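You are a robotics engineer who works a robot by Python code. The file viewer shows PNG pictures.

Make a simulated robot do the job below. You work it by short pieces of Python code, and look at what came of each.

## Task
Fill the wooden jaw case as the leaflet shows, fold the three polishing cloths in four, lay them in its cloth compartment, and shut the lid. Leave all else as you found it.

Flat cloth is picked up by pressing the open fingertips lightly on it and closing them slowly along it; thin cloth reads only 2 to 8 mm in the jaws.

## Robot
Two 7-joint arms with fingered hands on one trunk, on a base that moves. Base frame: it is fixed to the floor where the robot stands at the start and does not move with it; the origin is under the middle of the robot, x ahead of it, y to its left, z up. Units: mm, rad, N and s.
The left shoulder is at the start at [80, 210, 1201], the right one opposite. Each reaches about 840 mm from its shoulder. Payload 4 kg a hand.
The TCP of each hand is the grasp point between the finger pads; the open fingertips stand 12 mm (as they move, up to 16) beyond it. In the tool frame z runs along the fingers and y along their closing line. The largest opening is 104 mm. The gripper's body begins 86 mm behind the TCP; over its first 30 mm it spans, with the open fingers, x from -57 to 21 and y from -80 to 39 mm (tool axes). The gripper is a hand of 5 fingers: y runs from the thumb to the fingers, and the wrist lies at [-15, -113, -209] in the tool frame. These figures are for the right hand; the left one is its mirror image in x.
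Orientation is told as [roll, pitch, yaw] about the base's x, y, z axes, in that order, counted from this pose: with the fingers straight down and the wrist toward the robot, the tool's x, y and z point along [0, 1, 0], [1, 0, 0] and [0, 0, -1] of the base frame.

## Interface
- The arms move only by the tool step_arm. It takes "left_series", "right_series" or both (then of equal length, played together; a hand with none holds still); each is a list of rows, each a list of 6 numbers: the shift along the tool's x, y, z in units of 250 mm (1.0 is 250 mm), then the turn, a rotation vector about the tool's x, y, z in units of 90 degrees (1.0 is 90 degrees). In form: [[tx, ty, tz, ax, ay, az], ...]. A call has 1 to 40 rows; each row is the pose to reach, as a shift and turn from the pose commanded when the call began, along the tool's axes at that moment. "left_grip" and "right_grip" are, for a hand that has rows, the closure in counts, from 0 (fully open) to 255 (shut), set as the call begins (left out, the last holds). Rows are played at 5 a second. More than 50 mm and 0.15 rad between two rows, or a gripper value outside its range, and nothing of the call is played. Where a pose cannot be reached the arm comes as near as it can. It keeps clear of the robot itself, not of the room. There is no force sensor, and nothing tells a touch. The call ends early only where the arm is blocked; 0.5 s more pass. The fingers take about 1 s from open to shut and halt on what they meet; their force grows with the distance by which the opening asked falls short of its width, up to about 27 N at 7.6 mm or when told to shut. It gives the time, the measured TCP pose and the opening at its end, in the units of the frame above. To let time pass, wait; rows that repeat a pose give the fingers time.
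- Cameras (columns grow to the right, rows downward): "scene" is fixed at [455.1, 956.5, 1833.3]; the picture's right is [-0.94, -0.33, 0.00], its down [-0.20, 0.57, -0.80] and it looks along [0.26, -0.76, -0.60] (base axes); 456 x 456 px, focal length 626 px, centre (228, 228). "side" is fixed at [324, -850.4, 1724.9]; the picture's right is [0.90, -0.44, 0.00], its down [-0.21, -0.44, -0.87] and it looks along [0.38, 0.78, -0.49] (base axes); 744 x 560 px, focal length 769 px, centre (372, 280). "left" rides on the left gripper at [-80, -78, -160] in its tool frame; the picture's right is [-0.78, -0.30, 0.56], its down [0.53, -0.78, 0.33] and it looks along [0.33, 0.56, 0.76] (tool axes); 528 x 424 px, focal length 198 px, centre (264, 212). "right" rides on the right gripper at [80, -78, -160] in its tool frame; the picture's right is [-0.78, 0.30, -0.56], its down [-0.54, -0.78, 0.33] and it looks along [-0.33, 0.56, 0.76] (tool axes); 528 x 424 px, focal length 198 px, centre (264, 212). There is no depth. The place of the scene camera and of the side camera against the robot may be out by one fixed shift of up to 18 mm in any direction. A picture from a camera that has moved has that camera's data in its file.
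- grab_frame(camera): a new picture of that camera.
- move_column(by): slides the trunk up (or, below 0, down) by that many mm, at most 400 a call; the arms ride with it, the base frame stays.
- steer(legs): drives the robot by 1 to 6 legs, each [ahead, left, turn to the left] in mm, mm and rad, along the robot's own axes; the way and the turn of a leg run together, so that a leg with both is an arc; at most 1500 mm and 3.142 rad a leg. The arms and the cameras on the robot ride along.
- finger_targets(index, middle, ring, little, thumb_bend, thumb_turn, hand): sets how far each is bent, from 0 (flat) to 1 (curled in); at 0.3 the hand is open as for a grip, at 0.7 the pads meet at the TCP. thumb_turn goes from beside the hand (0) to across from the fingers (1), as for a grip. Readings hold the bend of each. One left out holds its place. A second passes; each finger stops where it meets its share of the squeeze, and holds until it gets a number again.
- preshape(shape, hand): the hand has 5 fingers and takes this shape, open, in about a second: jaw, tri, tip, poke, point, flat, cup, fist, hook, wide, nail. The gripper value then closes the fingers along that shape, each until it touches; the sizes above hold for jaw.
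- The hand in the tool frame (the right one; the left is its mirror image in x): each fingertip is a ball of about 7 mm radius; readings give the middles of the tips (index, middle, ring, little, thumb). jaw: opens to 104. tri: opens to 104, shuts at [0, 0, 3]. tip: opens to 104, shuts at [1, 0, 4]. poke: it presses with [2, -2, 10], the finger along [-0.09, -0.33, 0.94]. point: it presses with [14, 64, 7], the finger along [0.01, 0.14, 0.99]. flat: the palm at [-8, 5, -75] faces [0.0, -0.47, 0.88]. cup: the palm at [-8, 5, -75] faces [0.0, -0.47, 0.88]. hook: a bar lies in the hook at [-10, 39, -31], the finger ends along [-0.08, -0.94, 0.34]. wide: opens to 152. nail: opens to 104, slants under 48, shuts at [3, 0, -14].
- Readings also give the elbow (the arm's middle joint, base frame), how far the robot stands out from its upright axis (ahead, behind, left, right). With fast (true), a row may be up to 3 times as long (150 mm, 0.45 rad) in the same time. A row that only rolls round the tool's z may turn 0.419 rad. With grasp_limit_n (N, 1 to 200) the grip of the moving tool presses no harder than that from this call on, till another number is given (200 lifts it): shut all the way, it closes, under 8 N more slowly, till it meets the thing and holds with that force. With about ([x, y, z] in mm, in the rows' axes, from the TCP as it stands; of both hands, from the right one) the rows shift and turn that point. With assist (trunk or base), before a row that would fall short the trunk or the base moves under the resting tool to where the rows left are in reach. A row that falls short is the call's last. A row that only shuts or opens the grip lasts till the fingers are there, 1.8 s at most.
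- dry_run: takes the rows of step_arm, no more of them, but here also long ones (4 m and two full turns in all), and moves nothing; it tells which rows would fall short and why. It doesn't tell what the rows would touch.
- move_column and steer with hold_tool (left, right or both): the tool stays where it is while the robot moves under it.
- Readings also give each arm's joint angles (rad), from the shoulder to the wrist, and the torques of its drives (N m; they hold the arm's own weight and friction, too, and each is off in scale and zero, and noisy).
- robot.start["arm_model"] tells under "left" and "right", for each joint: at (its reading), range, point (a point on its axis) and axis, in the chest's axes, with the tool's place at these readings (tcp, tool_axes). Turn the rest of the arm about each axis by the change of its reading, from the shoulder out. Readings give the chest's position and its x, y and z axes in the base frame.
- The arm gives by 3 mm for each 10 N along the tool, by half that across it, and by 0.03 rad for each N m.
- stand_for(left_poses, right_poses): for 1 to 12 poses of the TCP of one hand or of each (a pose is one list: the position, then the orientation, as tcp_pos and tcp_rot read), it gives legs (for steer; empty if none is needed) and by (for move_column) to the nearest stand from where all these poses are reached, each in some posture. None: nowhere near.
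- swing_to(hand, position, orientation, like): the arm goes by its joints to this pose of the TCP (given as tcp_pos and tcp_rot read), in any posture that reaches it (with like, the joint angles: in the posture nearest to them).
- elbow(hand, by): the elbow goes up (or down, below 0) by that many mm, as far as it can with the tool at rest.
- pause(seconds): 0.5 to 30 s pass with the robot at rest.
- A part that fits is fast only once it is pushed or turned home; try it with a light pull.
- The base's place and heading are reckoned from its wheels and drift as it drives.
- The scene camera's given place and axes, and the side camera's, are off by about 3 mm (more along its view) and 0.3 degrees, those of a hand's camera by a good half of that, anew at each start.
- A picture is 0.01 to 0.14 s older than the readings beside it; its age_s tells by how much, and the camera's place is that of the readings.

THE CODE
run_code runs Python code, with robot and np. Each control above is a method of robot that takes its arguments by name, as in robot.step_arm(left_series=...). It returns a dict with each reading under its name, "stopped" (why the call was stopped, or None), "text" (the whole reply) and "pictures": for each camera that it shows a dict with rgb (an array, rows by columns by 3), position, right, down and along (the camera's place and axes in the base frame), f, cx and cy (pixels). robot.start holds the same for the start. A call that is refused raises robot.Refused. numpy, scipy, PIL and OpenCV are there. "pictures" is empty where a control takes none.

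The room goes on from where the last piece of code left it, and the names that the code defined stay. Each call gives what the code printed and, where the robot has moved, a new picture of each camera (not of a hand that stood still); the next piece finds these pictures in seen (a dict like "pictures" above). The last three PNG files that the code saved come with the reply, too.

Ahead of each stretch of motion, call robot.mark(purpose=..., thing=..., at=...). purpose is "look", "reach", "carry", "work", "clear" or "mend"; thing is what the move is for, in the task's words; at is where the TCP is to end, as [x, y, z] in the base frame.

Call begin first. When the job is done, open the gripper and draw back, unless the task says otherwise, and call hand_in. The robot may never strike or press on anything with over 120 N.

Request:
begin()

```text
The code runs in /workdir/runs/start0.
time_s: 0.0
left_tcp_pos: [559.7, 193.5, 1186.2]
left_tcp_rot: [0.0, 0.001, 0.001]
left_opening: 103.6
left_shape: jaw
left_bend: [0.3, 0.3, 0.3, 0.3, 0.3, 0.97]
left_fingertips: [[-5.6, 58.1, 3.0], [10.9, 59.7, 3.6], [28.1, 60.1, 0.2], [43.0, 57.0, -18.3], [0.4, -58.1, 2.0]]
left_joint angles: [0.415, 1.438, -0.559, 1.497, 0.707, -2.016, 0.469]
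left_joint torques: [-1.04, 11.72, 2.67, 0.21, -0.54, 0.69, 0.1]
left_elbow: [347.0, 341.4, 1147.8]
right_tcp_pos: [472.5, -144.2, 1253.8]
right_tcp_rot: [0.001, 0.003, 0.0]
right_opening: 103.6
right_shape: jaw
right_bend: [0.3, 0.3, 0.3, 0.3, 0.3, 0.97]
right_fingertips: [[5.8, 57.9, 3.2], [-11.3, 59.1, 3.8], [-27.8, 59.4, 0.2], [-43.2, 56.5, -19.1], [0.5, -58.9, 2.6]]
right_joint angles: [-0.824, 1.738, 0.648, 1.627, -1.293, -2.014, -0.649]
right_joint torques: [-0.08, 10.29, -3.23, -0.97, 0.48, 0.65, 0.03]
right_elbow: [271.6, 18.7, 1236.2]
trunk travel left (down, up): [-576.0, 264.0]
robot x, y, heading: [-0.1, 0.5, 0.005]
stands out: [636.0, 270.0, 412.0, 300.0]
chest position: [3.6, 0.5, 1202.0]
chest axes: [[1.0, 0.0, -0.003], [0.0, 1.0, -0.0009], [0.003, 0.0009, 1.0]]
at 0 s; pictures: scene, right, left, side
```

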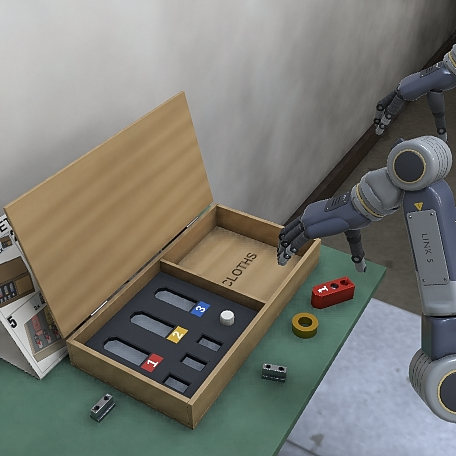

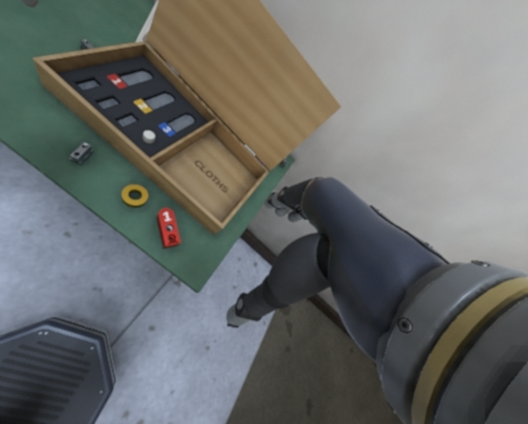

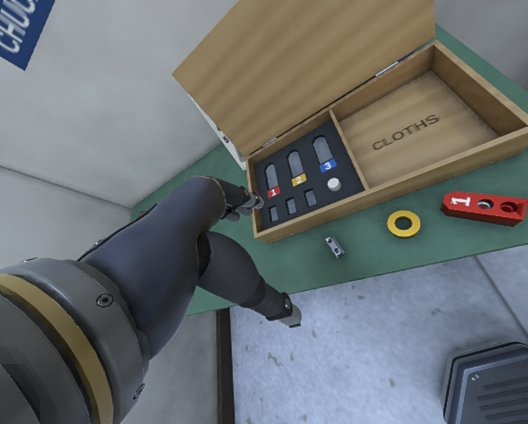

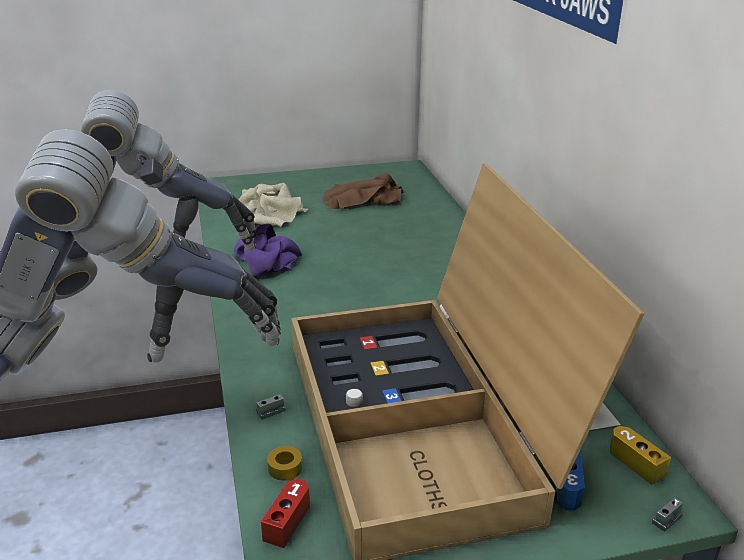

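```python
import numpy as np, cv2, json
from PIL import Image
st=robot.start
print(st.keys())
for k,v in st.items():
    if k not in('pictures','text'): print(k,v)
P0=st['pictures']
for c,p in P0.items():
    print(c,{k:v for k,v in p.items() if k!='rgb'})
def save(p,name,box=None,s=2):
    im=Image.fromarray(p['rgb'])
    if box: im=im.crop(box)
    im=im.resize((int(im.width*s),int(im.height*s)),Image.LANCZOS)
    im.save(name)
save(P0['scene'],'a.png',s=3)
save(P0['side'],'b.png',s=2)
save(P0['scene'],'c.png',(0,190,130,400),s=6)
```

```text
dict_keys(['stopped', 'text', 'time_s', 'left_tcp_pos', 'left_tcp_rot', 'left_opening', 'left_shape', 'left_bend', 'left_fingertips', 'left_joint angles', 'left_joint torques', 'left_elbow', 'right_tcp_pos', 'right_tcp_rot', 'right_opening', 'right_shape', 'right_bend', 'right_fingertips', 'right_joint angles', 'right_joint torques', 'right_elbow', 'trunk travel left (down, up)', 'robot x, y, heading', 'stands out', 'chest position', 'chest axes', 'pictures', 'arm_model'])
stopped None
time_s 0.0
left_tcp_pos [559.7, 193.5, 1186.2]
left_tcp_rot [0.0, 0.001, 0.001]
left_opening 103.6
left_shape jaw
left_bend [0.3, 0.3, 0.3, 0.3, 0.3, 0.97]
left_fingertips [[-5.6, 58.1, 3.0], [10.9, 59.7, 3.6], [28.1, 60.1, 0.2], [43.0, 57.0, -18.3], [0.4, -58.1, 2.0]]
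left_joint angles [0.415, 1.438, -0.559, 1.497, 0.707, -2.016, 0.469]
left_joint torques [-1.04, 11.72, 2.67, 0.21, -0.54, 0.69, 0.1]
left_elbow [347.0, 341.4, 1147.8]
right_tcp_pos [472.5, -144.2, 1253.8]
right_tcp_rot [0.001, 0.003, 0.0]
right_opening 103.6
right_shape jaw
right_bend [0.3, 0.3, 0.3, 0.3, 0.3, 0.97]
right_fingertips [[5.8, 57.9, 3.2], [-11.3, 59.1, 3.8], [-27.8, 59.4, 0.2], [-43.2, 56.5, -19.1], [0.5, -58.9, 2.6]]
right_joint angles [-0.824, 1.738, 0.648, 1.627, -1.293, -2.014, -0.649]
right_joint torques [-0.08, 10.29, -3.23, -0.97, 0.48, 0.65, 0.03]
right_elbow [271.6, 18.7, 1236.2]
trunk travel left (down, up) [-576.0, 264.0]
robot x, y, heading [-0.1, 0.5, 0.005]
stands out [636.0, 270.0, 412.0, 300.0]
chest position [3.6, 0.5, 1202.0]
chest axes [[1.0, 0.0, -0.003], [0.0, 1.0, -0.0009], [0.003, 0.0009, 1.0]]
arm_model {'left': {'at': [0.41556, 1.43833, -0.55763, 1.49697, 0.70721, -2.0162, 0.46932], 'range': [[-1.8675, 1.8675], [-1.15192, 2.16421], [-2.56563, 2.56563], [0.03491, 2.56563], [-2.86234, 2.86234], [-2.00713, 2.00713], [-3.00197, 3.00197]], 'point': [[76.2, 208.9, 70.5], [76.4, 209.0, 0.5], [158.1, 245.0, -11.1], [342.4, 337.8, -55.1], [361.2, 289.9, 28.4], [438.7, 206.5, 197.7], [481.0, 206.6, 142.0]], 'axis': [[-0.003, -0.0009, 1.0], [0.4037, -0.9149, 0.0004], [-0.9073, -0.4003, 0.1291], [0.2801, -0.8041, -0.5244], [-0.3798, 0.4089, -0.8298], [-0.36, -0.8916, -0.2747], [-0.6054, -0.0008, 0.7959]], 'slides': [False, False, False, False, False, False, False], 'tcp': [553.1, 191.7, -11.0], 'tool_axes': [[0.0, 1.0, 0.001], [1.0, 0.0, 0.0045], [0.0045, 0.001, -1.0]]}, 'right': {'at': [-0.82449, 1.73835, 0.64717, 1.62612, -1.29311, -2.01463, -0.64944], 'range': [[-1.8675, 1.8675], [-1.15192, 2.16421], [-2.56563, 2.56563], [0.03491, 2.56563],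 [-2.86234, 2.86234], [-2.00713, 2.00713], [-3.00197, 3.00197]], 'point': [[76.2, -211.1, 70.1], [76.4, -211.0, 0.1], [136.7, -145.9, 15.4], [270.1, 16.3, 35.2], [286.4, -50.1, 105.5], [350.1, -161.7, 264.0], [392.5, -161.6, 208.3]], 'axis': [[0.003, 0.0009, -1.0], [0.7342, -0.6789, 0.0016], [0.6689, 0.7238, 0.1694], [0.6558, -0.4673, -0.5929], [0.3125, -0.5469, 0.7767], [-0.4811, -0.7961, -0.367], [0.6055, 0.0009, -0.7958]], 'slides': [False, False, False, False, False, False, False], 'tcp': [464.6, -146.5, 55.3], 'tool_axes': [[-0.0001, 1.0, 0.001], [1.0, 0.0001, 0.0046], [0.0046, 0.001, -1.0]]}}
scene {'position': array([ 455.1,  956.5, 1833.3]), 'right': array([-0.9448, -0.3278,  0.    ]), 'down': array([-0.1969,  0.5674, -0.7996]), 'along': array([ 0.2621, -0.7554, -0.6006]), 'f': 626.4, 'cx': 228.0, 'cy': 228.0, 'age_s': 0.11}
right {'position': array([ 393.3,  -64. , 1415.1]), 'right': array([ 0.2971, -0.775 ,  0.5578]), 'down': array([-0.7768, -0.5359, -0.3309]), 'along': array([ 0.5554, -0.3351, -0.7611]), 'f': 198.1, 'cx': 264.0, 'cy': 212.0, 'age_s': 0.037}
left {'position': array([ 483. ,  114.7, 1346.6]), 'right': array([-0.2986, -0.7757, -0.556 ]), 'down': array([-0.7768,  0.5361, -0.3306]), 'along': array([ 0.5545,  0.3331, -0.7626]), 'f': 198.1, 'cx': 264.0, 'cy': 212.0, 'age_s': 0.037}
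side {'position': array([ 324. , -850.4, 1724.9]), 'right': array([ 0.9001, -0.4356,  0.    ]), 'down': array([-0.2136, -0.4414, -0.8715]), 'along': array([ 0.3796,  0.7845, -0.4904]), 'f': 769.3, 'cx': 372.0, 'cy': 280.0, 'age_s': 0.058}
at 0 s; pictures: a.png, b.png, c.png
```

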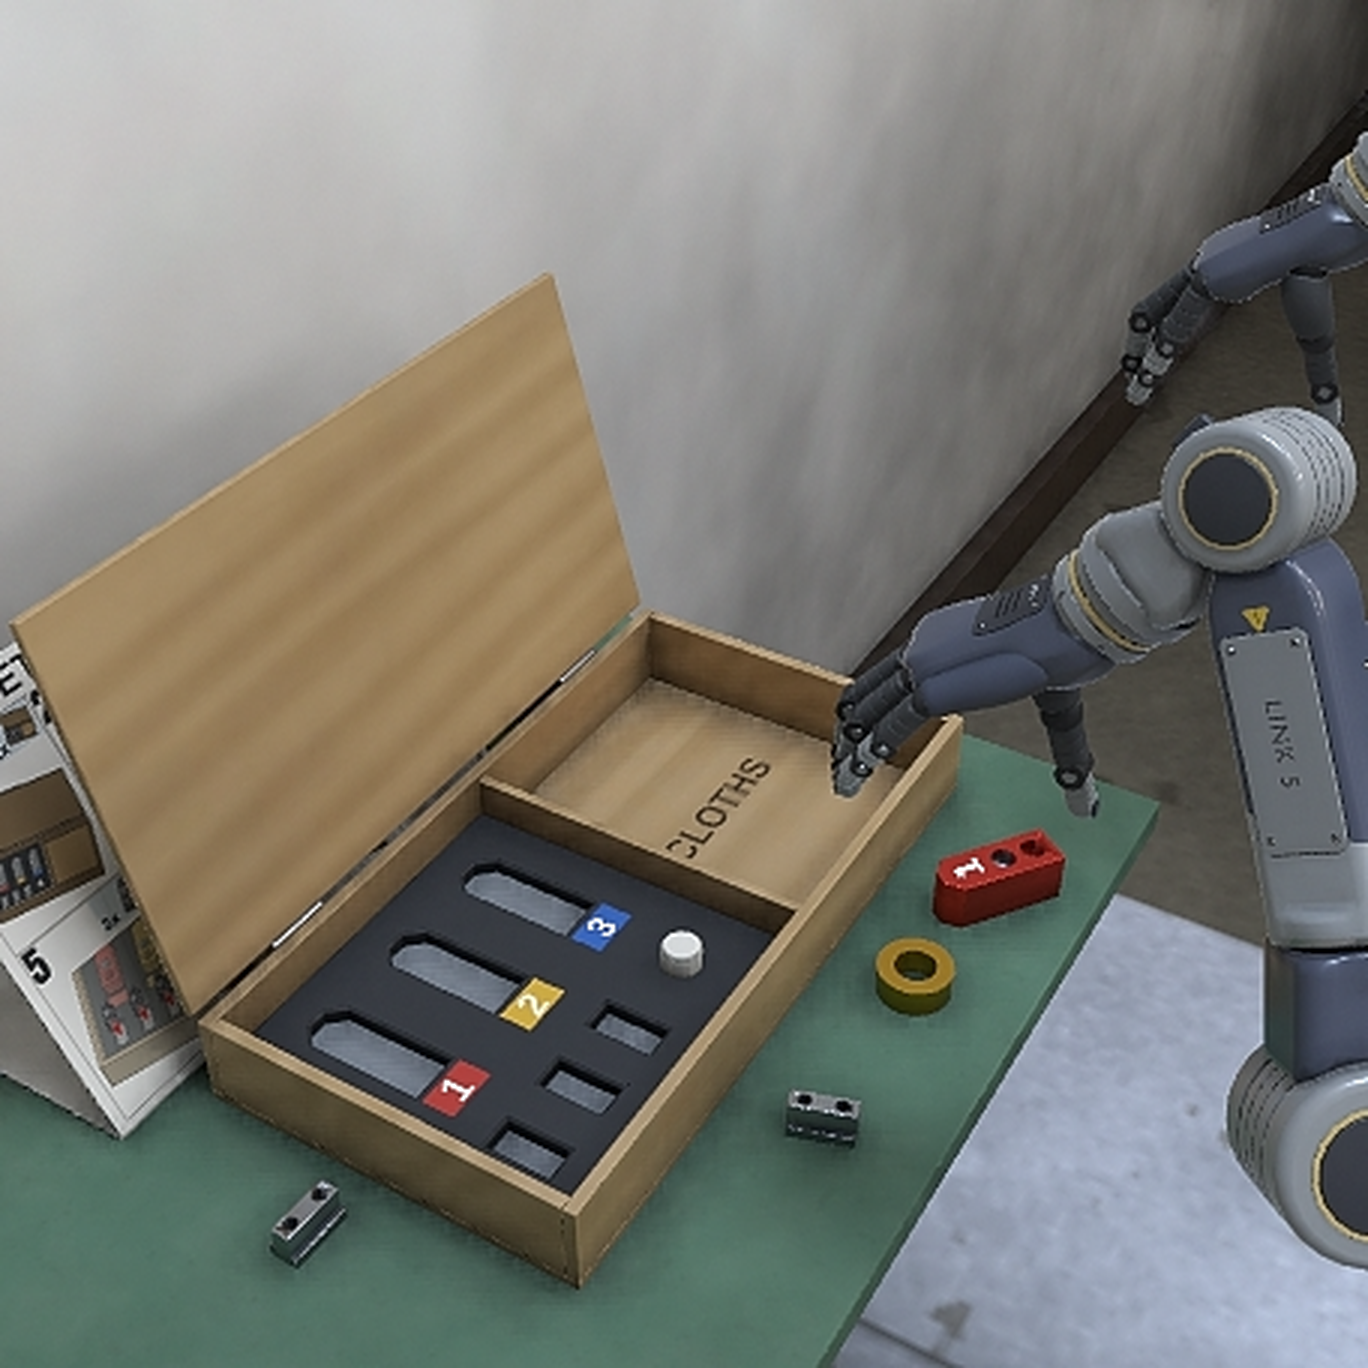

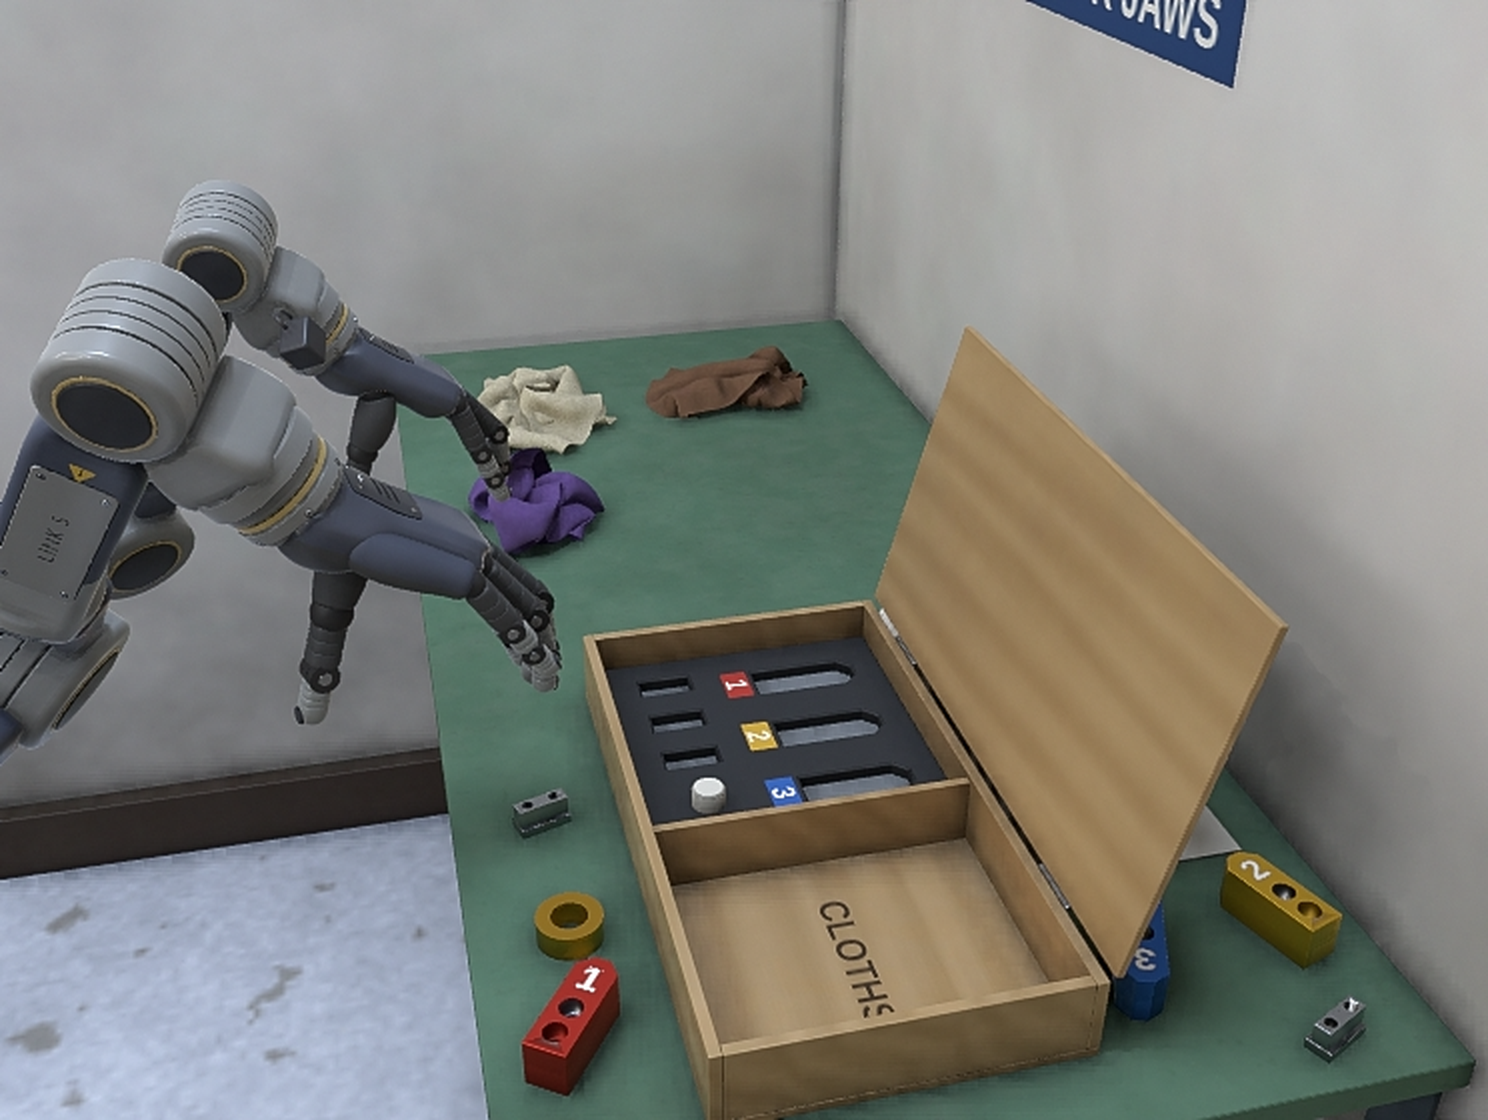

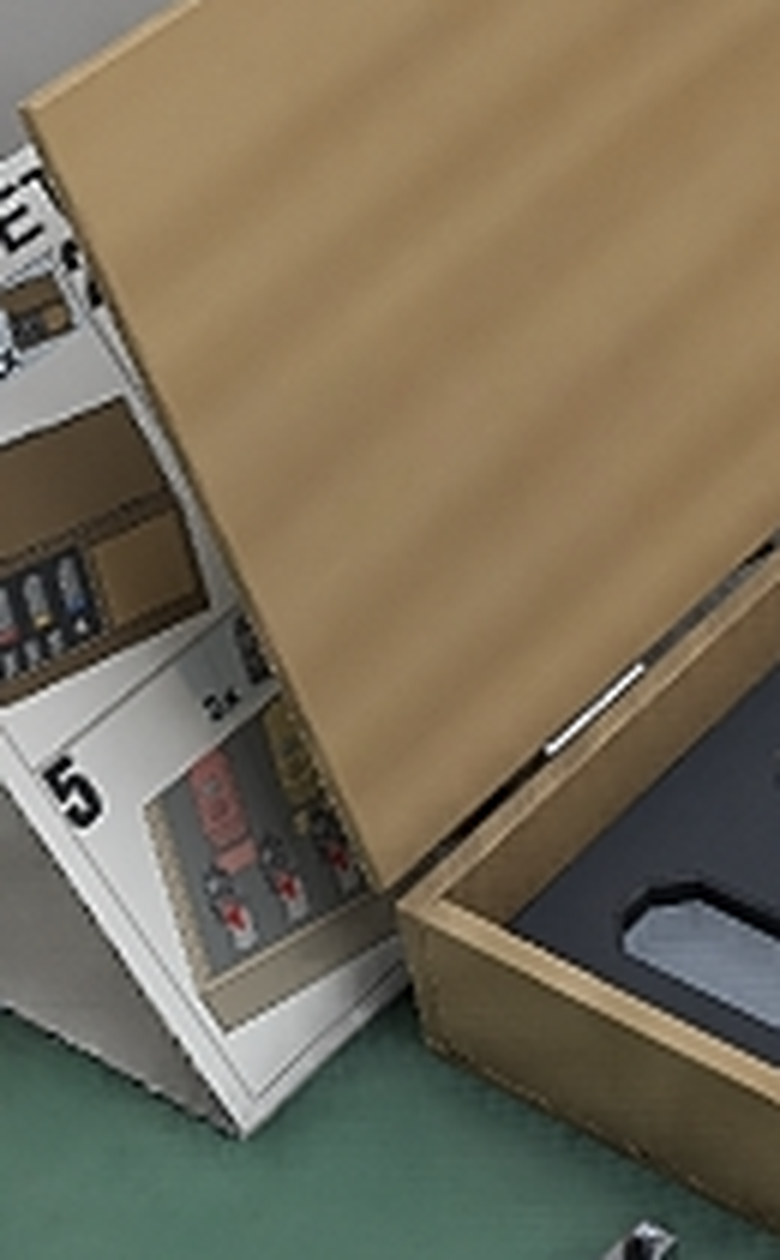

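```python
def ray(p,u,v):
    d=np.array(p['along'])+np.array(p['right'])*(u-p['cx'])/p['f']+np.array(p['down'])*(v-p['cy'])/p['f']
    return np.array(p['position'],float),d/np.linalg.norm(d)
def tri(obs):
    A=np.zeros((3,3));b=np.zeros(3)
    for p,u,v in obs:
        o,d=ray(p,u,v);M=np.eye(3)-np.outer(d,d);A+=M;b+=M@o
    X=np.linalg.solve(A,b)
    res=[]
    for p,u,v in obs:
        o,d=ray(p,u,v);res.append(round(float(np.linalg.norm(np.cross(X-o,d))),1))
    return X.round(1),res
def onz(p,u,v,z):
    o,d=ray(p,u,v);return (o+d*(z-o[2])/d[2]).round(1)
def proj(p,X):
    X=np.array(X,float)-np.array(p['position']);z=X@np.array(p['along'])
    return np.stack([p['cx']+p['f']*(X@np.array(p['right']))/z,p['cy']+p['f']*(X@np.array(p['down']))/z],-1)
S,D=P0['scene'],P0['side']
pts={'lid top L':((14,622),(968,328)),'lid top R':((551,273),(1287,626)),
'case FL top':((577,1211),(585,636)),'case BL top':((199,1021),(872,602)),'case FR top':((962,717),(712,1058)),'case BR top':((648,611),(1110,985)),
'ring top':((916,962),(569,913)),'peg top':((682,941),(708,786)),'red hole mid':((1003,857),(571,1008)),'tnut A':((824,1103),(541,799)),'lab1':((457,1088),(736,685)),'lab2':((533,1003),(758,736))}
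for k,(a,b) in pts.items():
    print(k,tri([(S,a[0]/3,a[1]/3),(D,b[0]/2,b[1]/2)]))
save(P0['left'],'a.png',(200,0,528,300),s=4)
save(P0['right'],'b.png',(0,0,350,310),s=4)
save(P0['side'],'c.png',(200,140,440,300),s=6)
```

```text
lid top L (array([1093.2,  261. , 1221.7]), [4.6, 4.6])
lid top R (array([ 984. , -265.8, 1222.9]), [3.4, 3.4])
case FL top (array([732.5, 334.6, 943.4]), [3.7, 3.7])
case BL top (array([1014.5,  276.1,  940.5]), [4.6, 4.6])
case FR top (array([ 623.3, -191.4,  943.3]), [3.9, 3.9])
case BR top (array([ 902.3, -249.4,  940.4]), [3.7, 3.7])
ring top (array([602.4,  29.9, 896.3]), [4.3, 4.3])
peg top (array([751.7,  93.5, 926.6]), [4.8, 4.8])
red hole mid (array([564.9, -79.4, 911.6]), [4.5, 4.5])
tnut A (array([628.9, 172.8, 897.7]), [3.7, 3.7])
lab1 (array([850.5, 246.4, 907. ]), [4.6, 4.6])
lab2 (array([832.9, 163.1, 907.5]), [4.8, 4.8])
at 0 s; pictures: a.png, b.png, c.png
```

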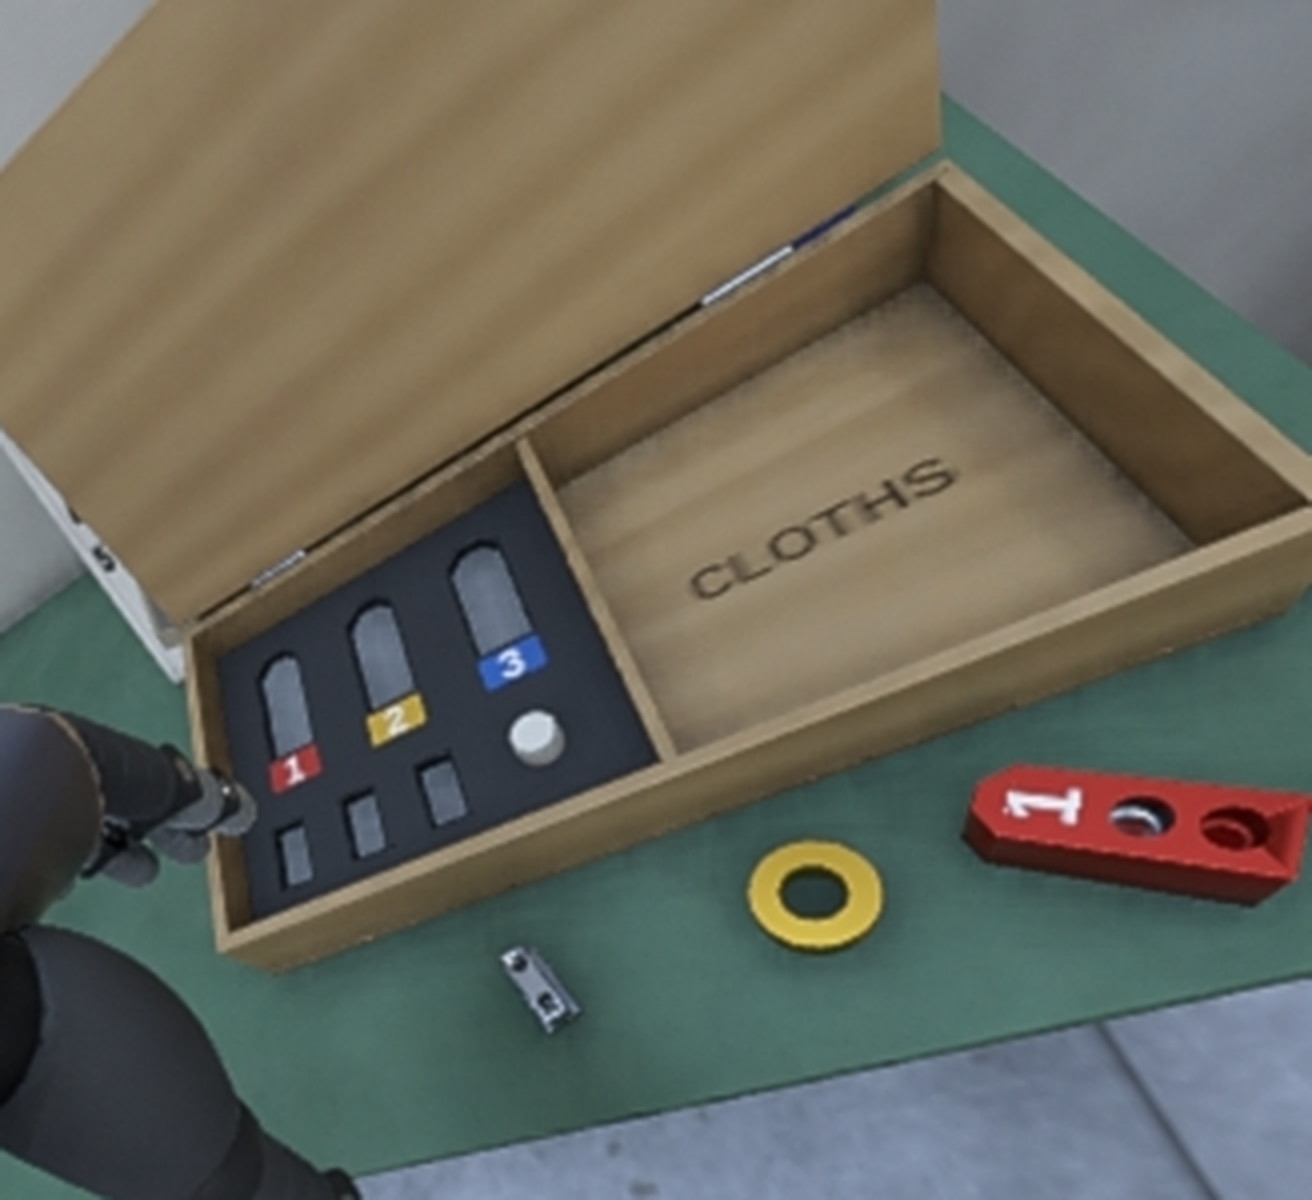

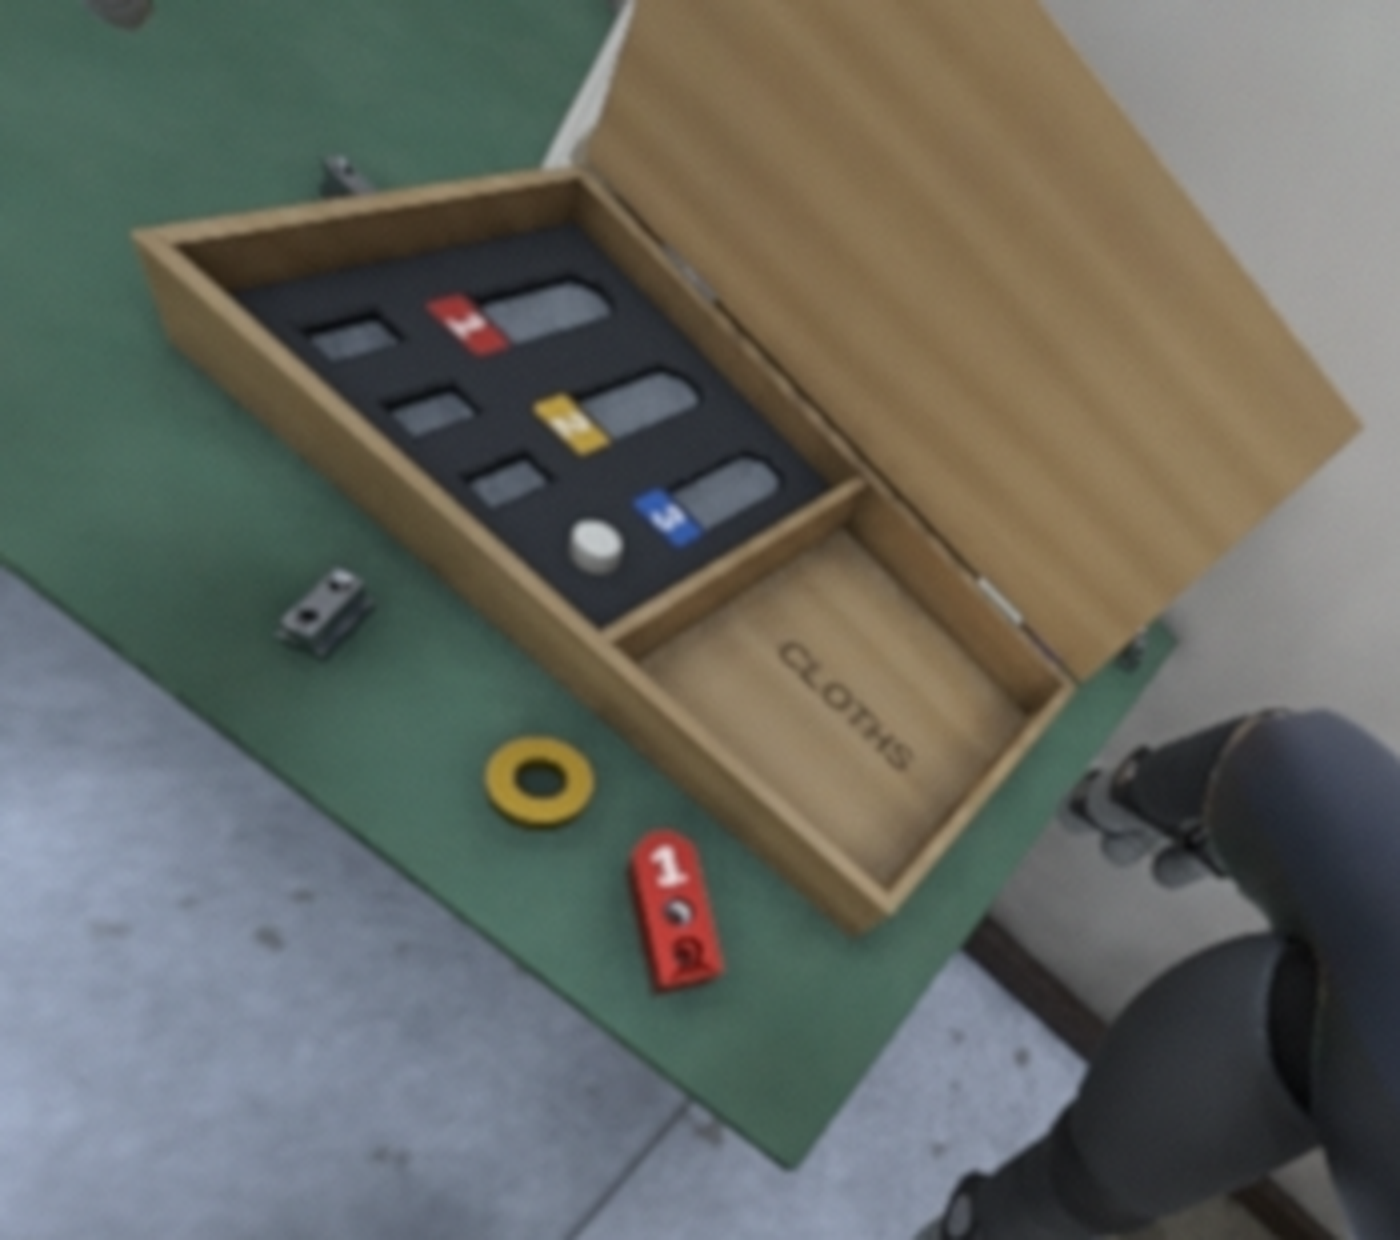

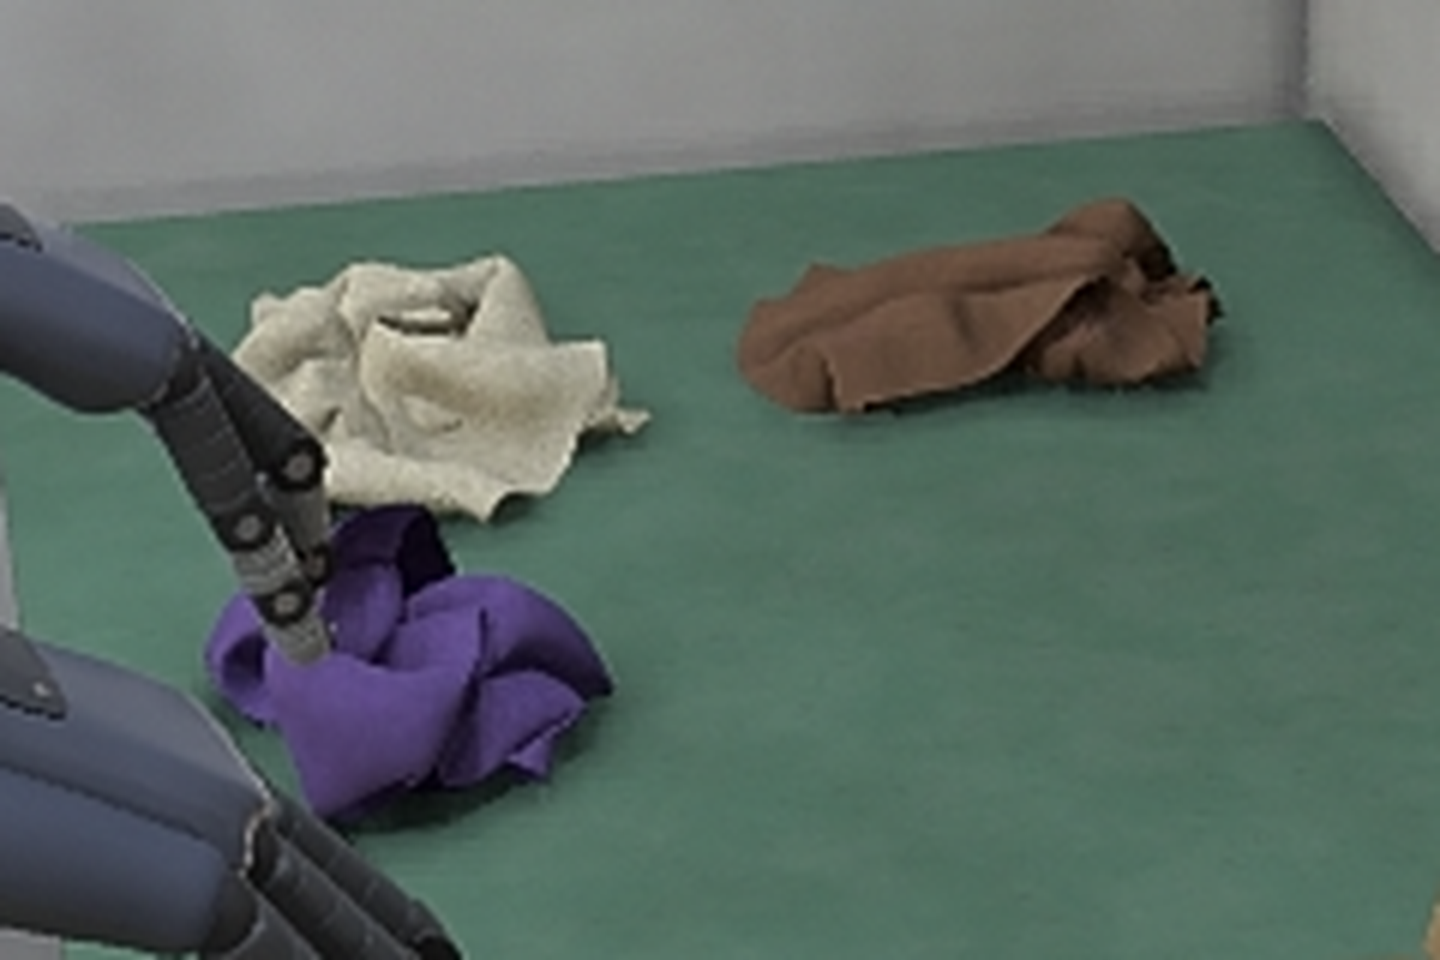

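```python
def grab(c,n=1):
    ims=[];p=None
    for i in range(n):
        r=robot.grab_frame(camera=c);p=r['pictures'][c];ims.append(p['rgb'].astype(float))
    p=dict(p);p['rgb']=np.clip(np.mean(ims,0)+.5,0,255).astype(np.uint8);return p
import time
t=time.time()
A0={c:grab(c,6) for c in ['scene','side','left','right']}
print(time.time()-t)
print(robot.grab_frame(camera='scene')['text'])
from PIL import ImageDraw
def crop(p,box,s,grid=10):
    im=Image.fromarray(p['rgb']).crop(box)
    im=im.resize((int(im.width*s),int(im.height*s)),Image.BICUBIC)
    if grid:
        d=ImageDraw.Draw(im)
        for u in range((box[0]//grid+1)*grid,box[2],grid):
            x=(u-box[0])*s; d.line([(x,0),(x,6)],fill=(255,255,0)); 
            if u%(2*grid)==0:d.text((x+2,6),str(u),fill=(255,255,0))
        for v in range((box[1]//grid+1)*grid,box[3],grid):
            y=(v-box[1])*s; d.line([(0,y),(6,y)],fill=(255,255,0))
            if v%(2*grid)==0:d.text((8,y-4),str(v),fill=(255,255,0))
    return im
crop(A0['scene'],(50,240,290,440),6).save('a.png')
crop(A0['side'],(240,290,500,560),5).save('b.png')
crop(A0['side'],(520,370,744,560),6).save('c.png')
```

```text
13.01880145072937
taken
at 0 s; pictures: a.png, b.png, c.png
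```

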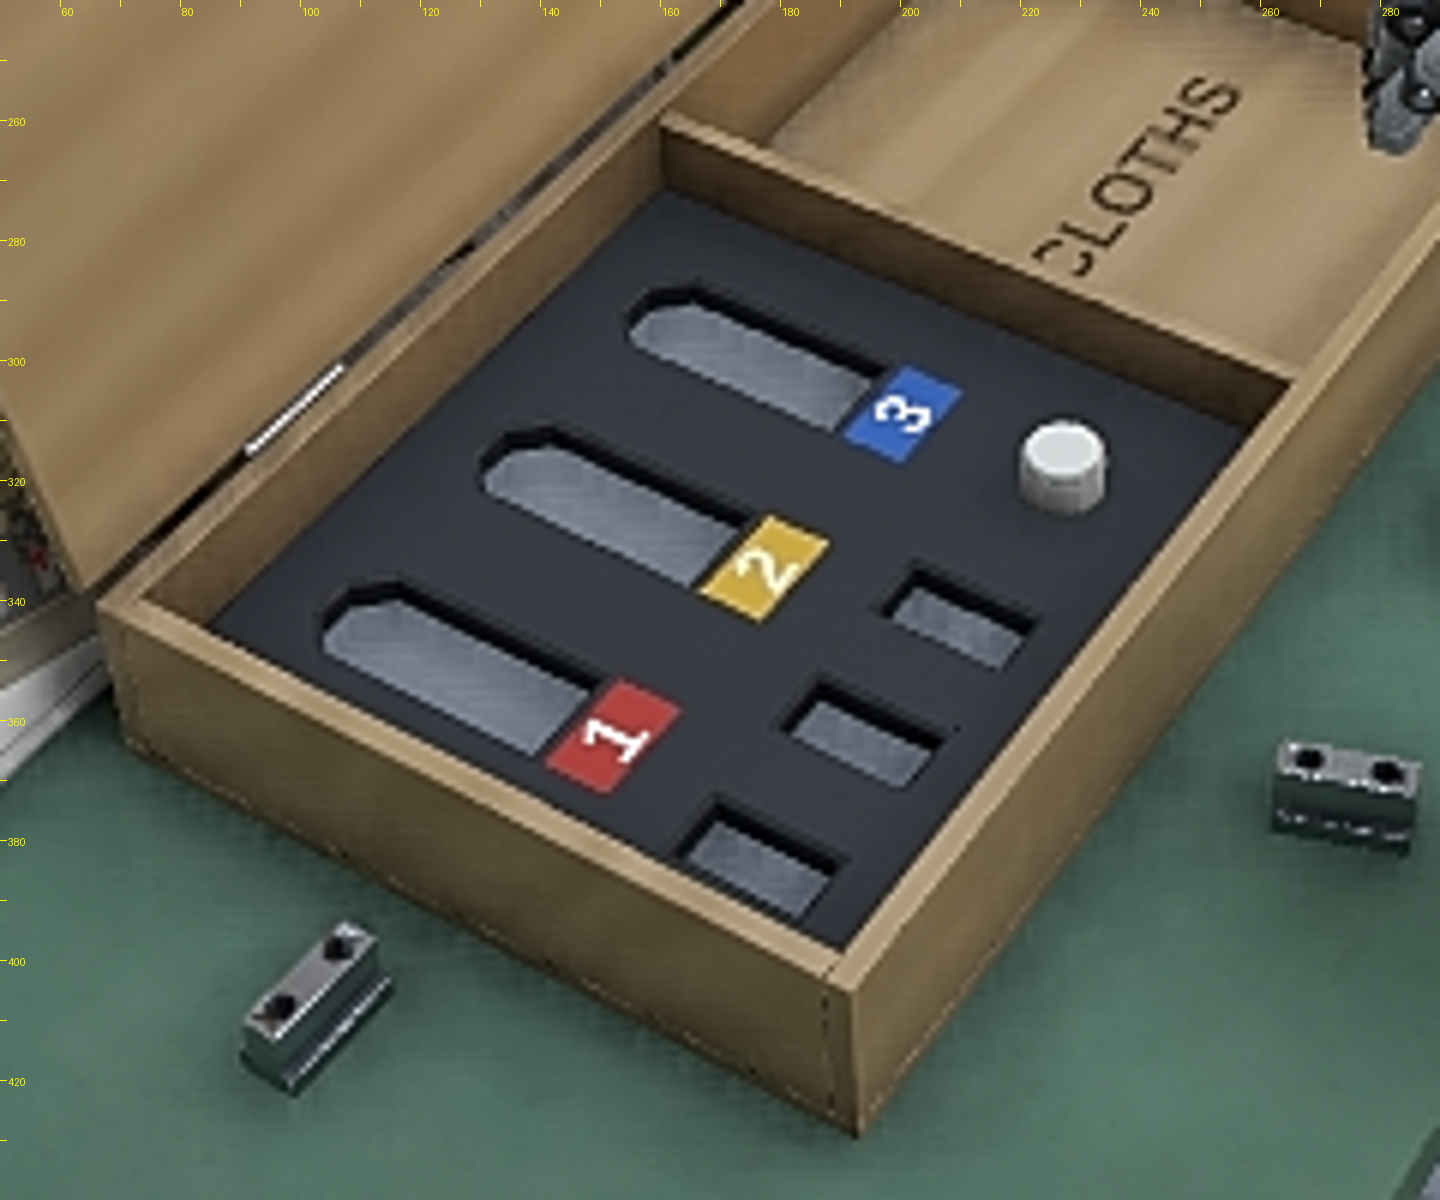

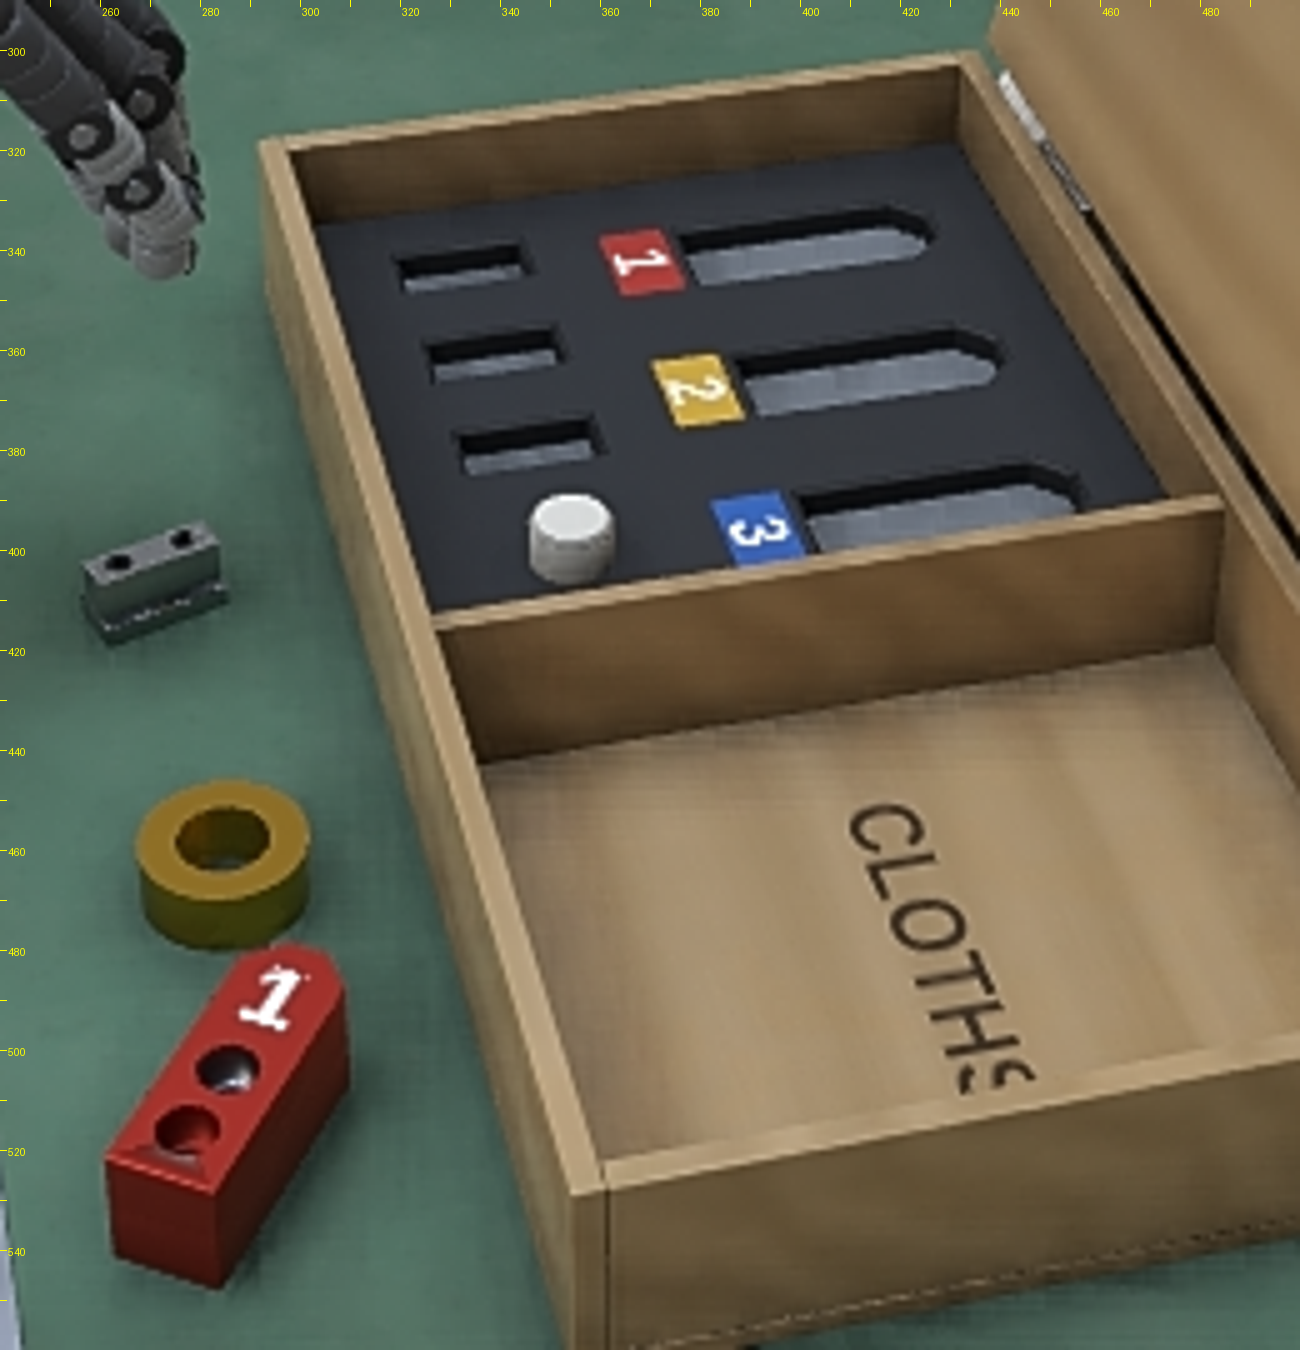

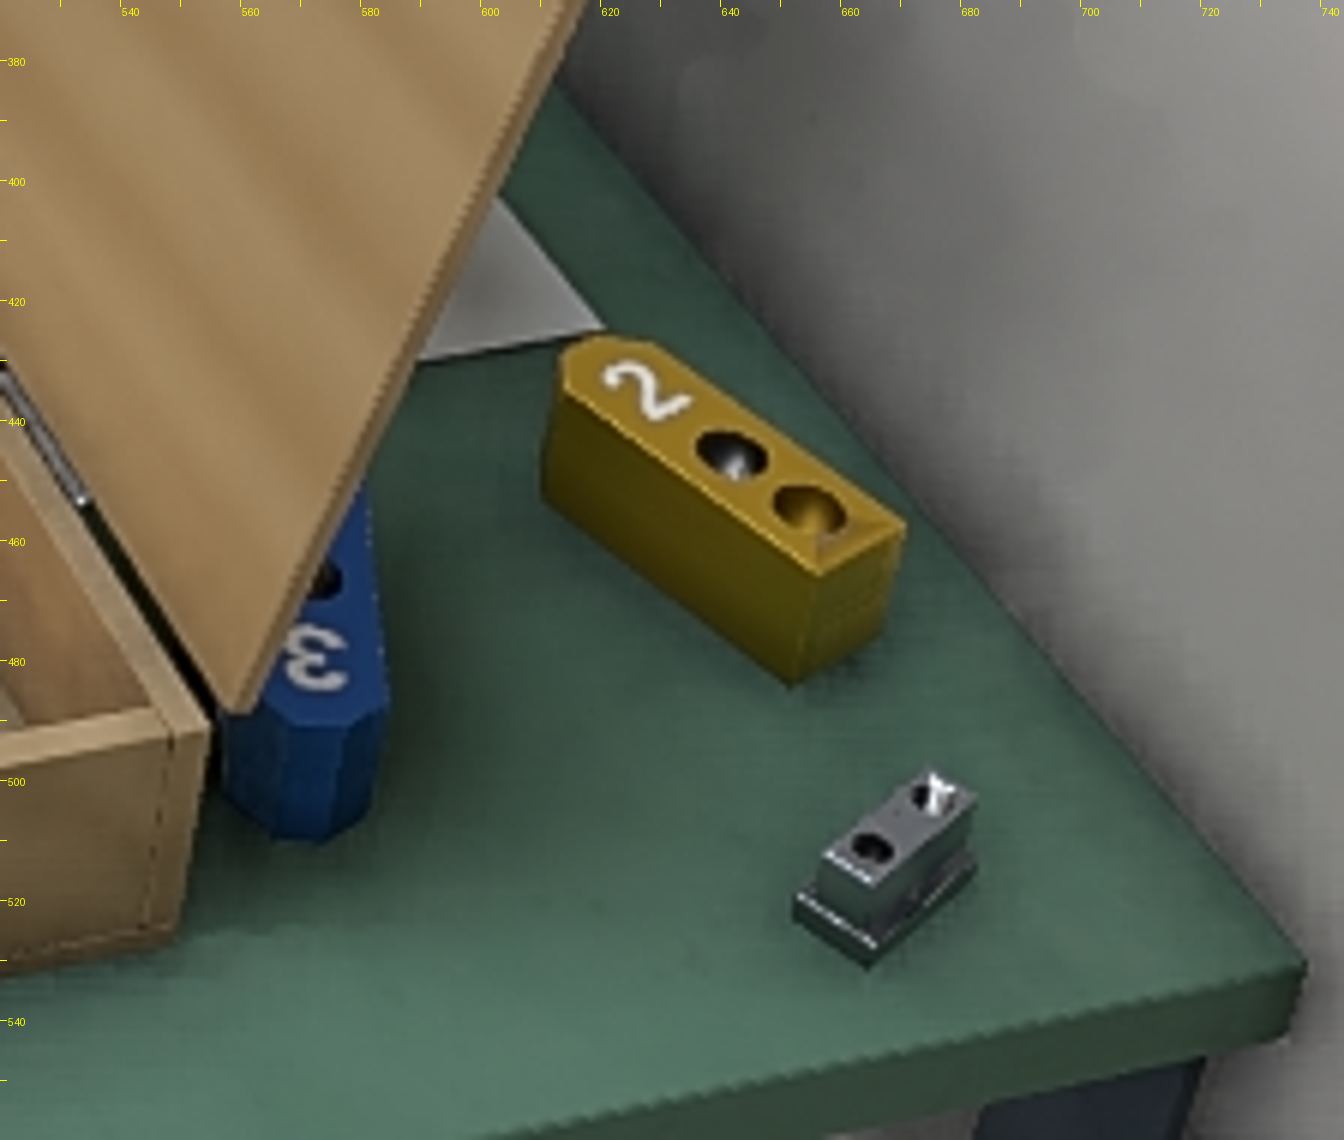

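```python
crop(A0['left'],(235,95,385,265),8).save('a.png')
crop(A0['left'],(370,25,528,250),6).save('b.png')
crop(A0['right'],(20,30,300,300),5).save('c.png')
```

```text
at 0 s; pictures: a.png, b.png, c.png
```

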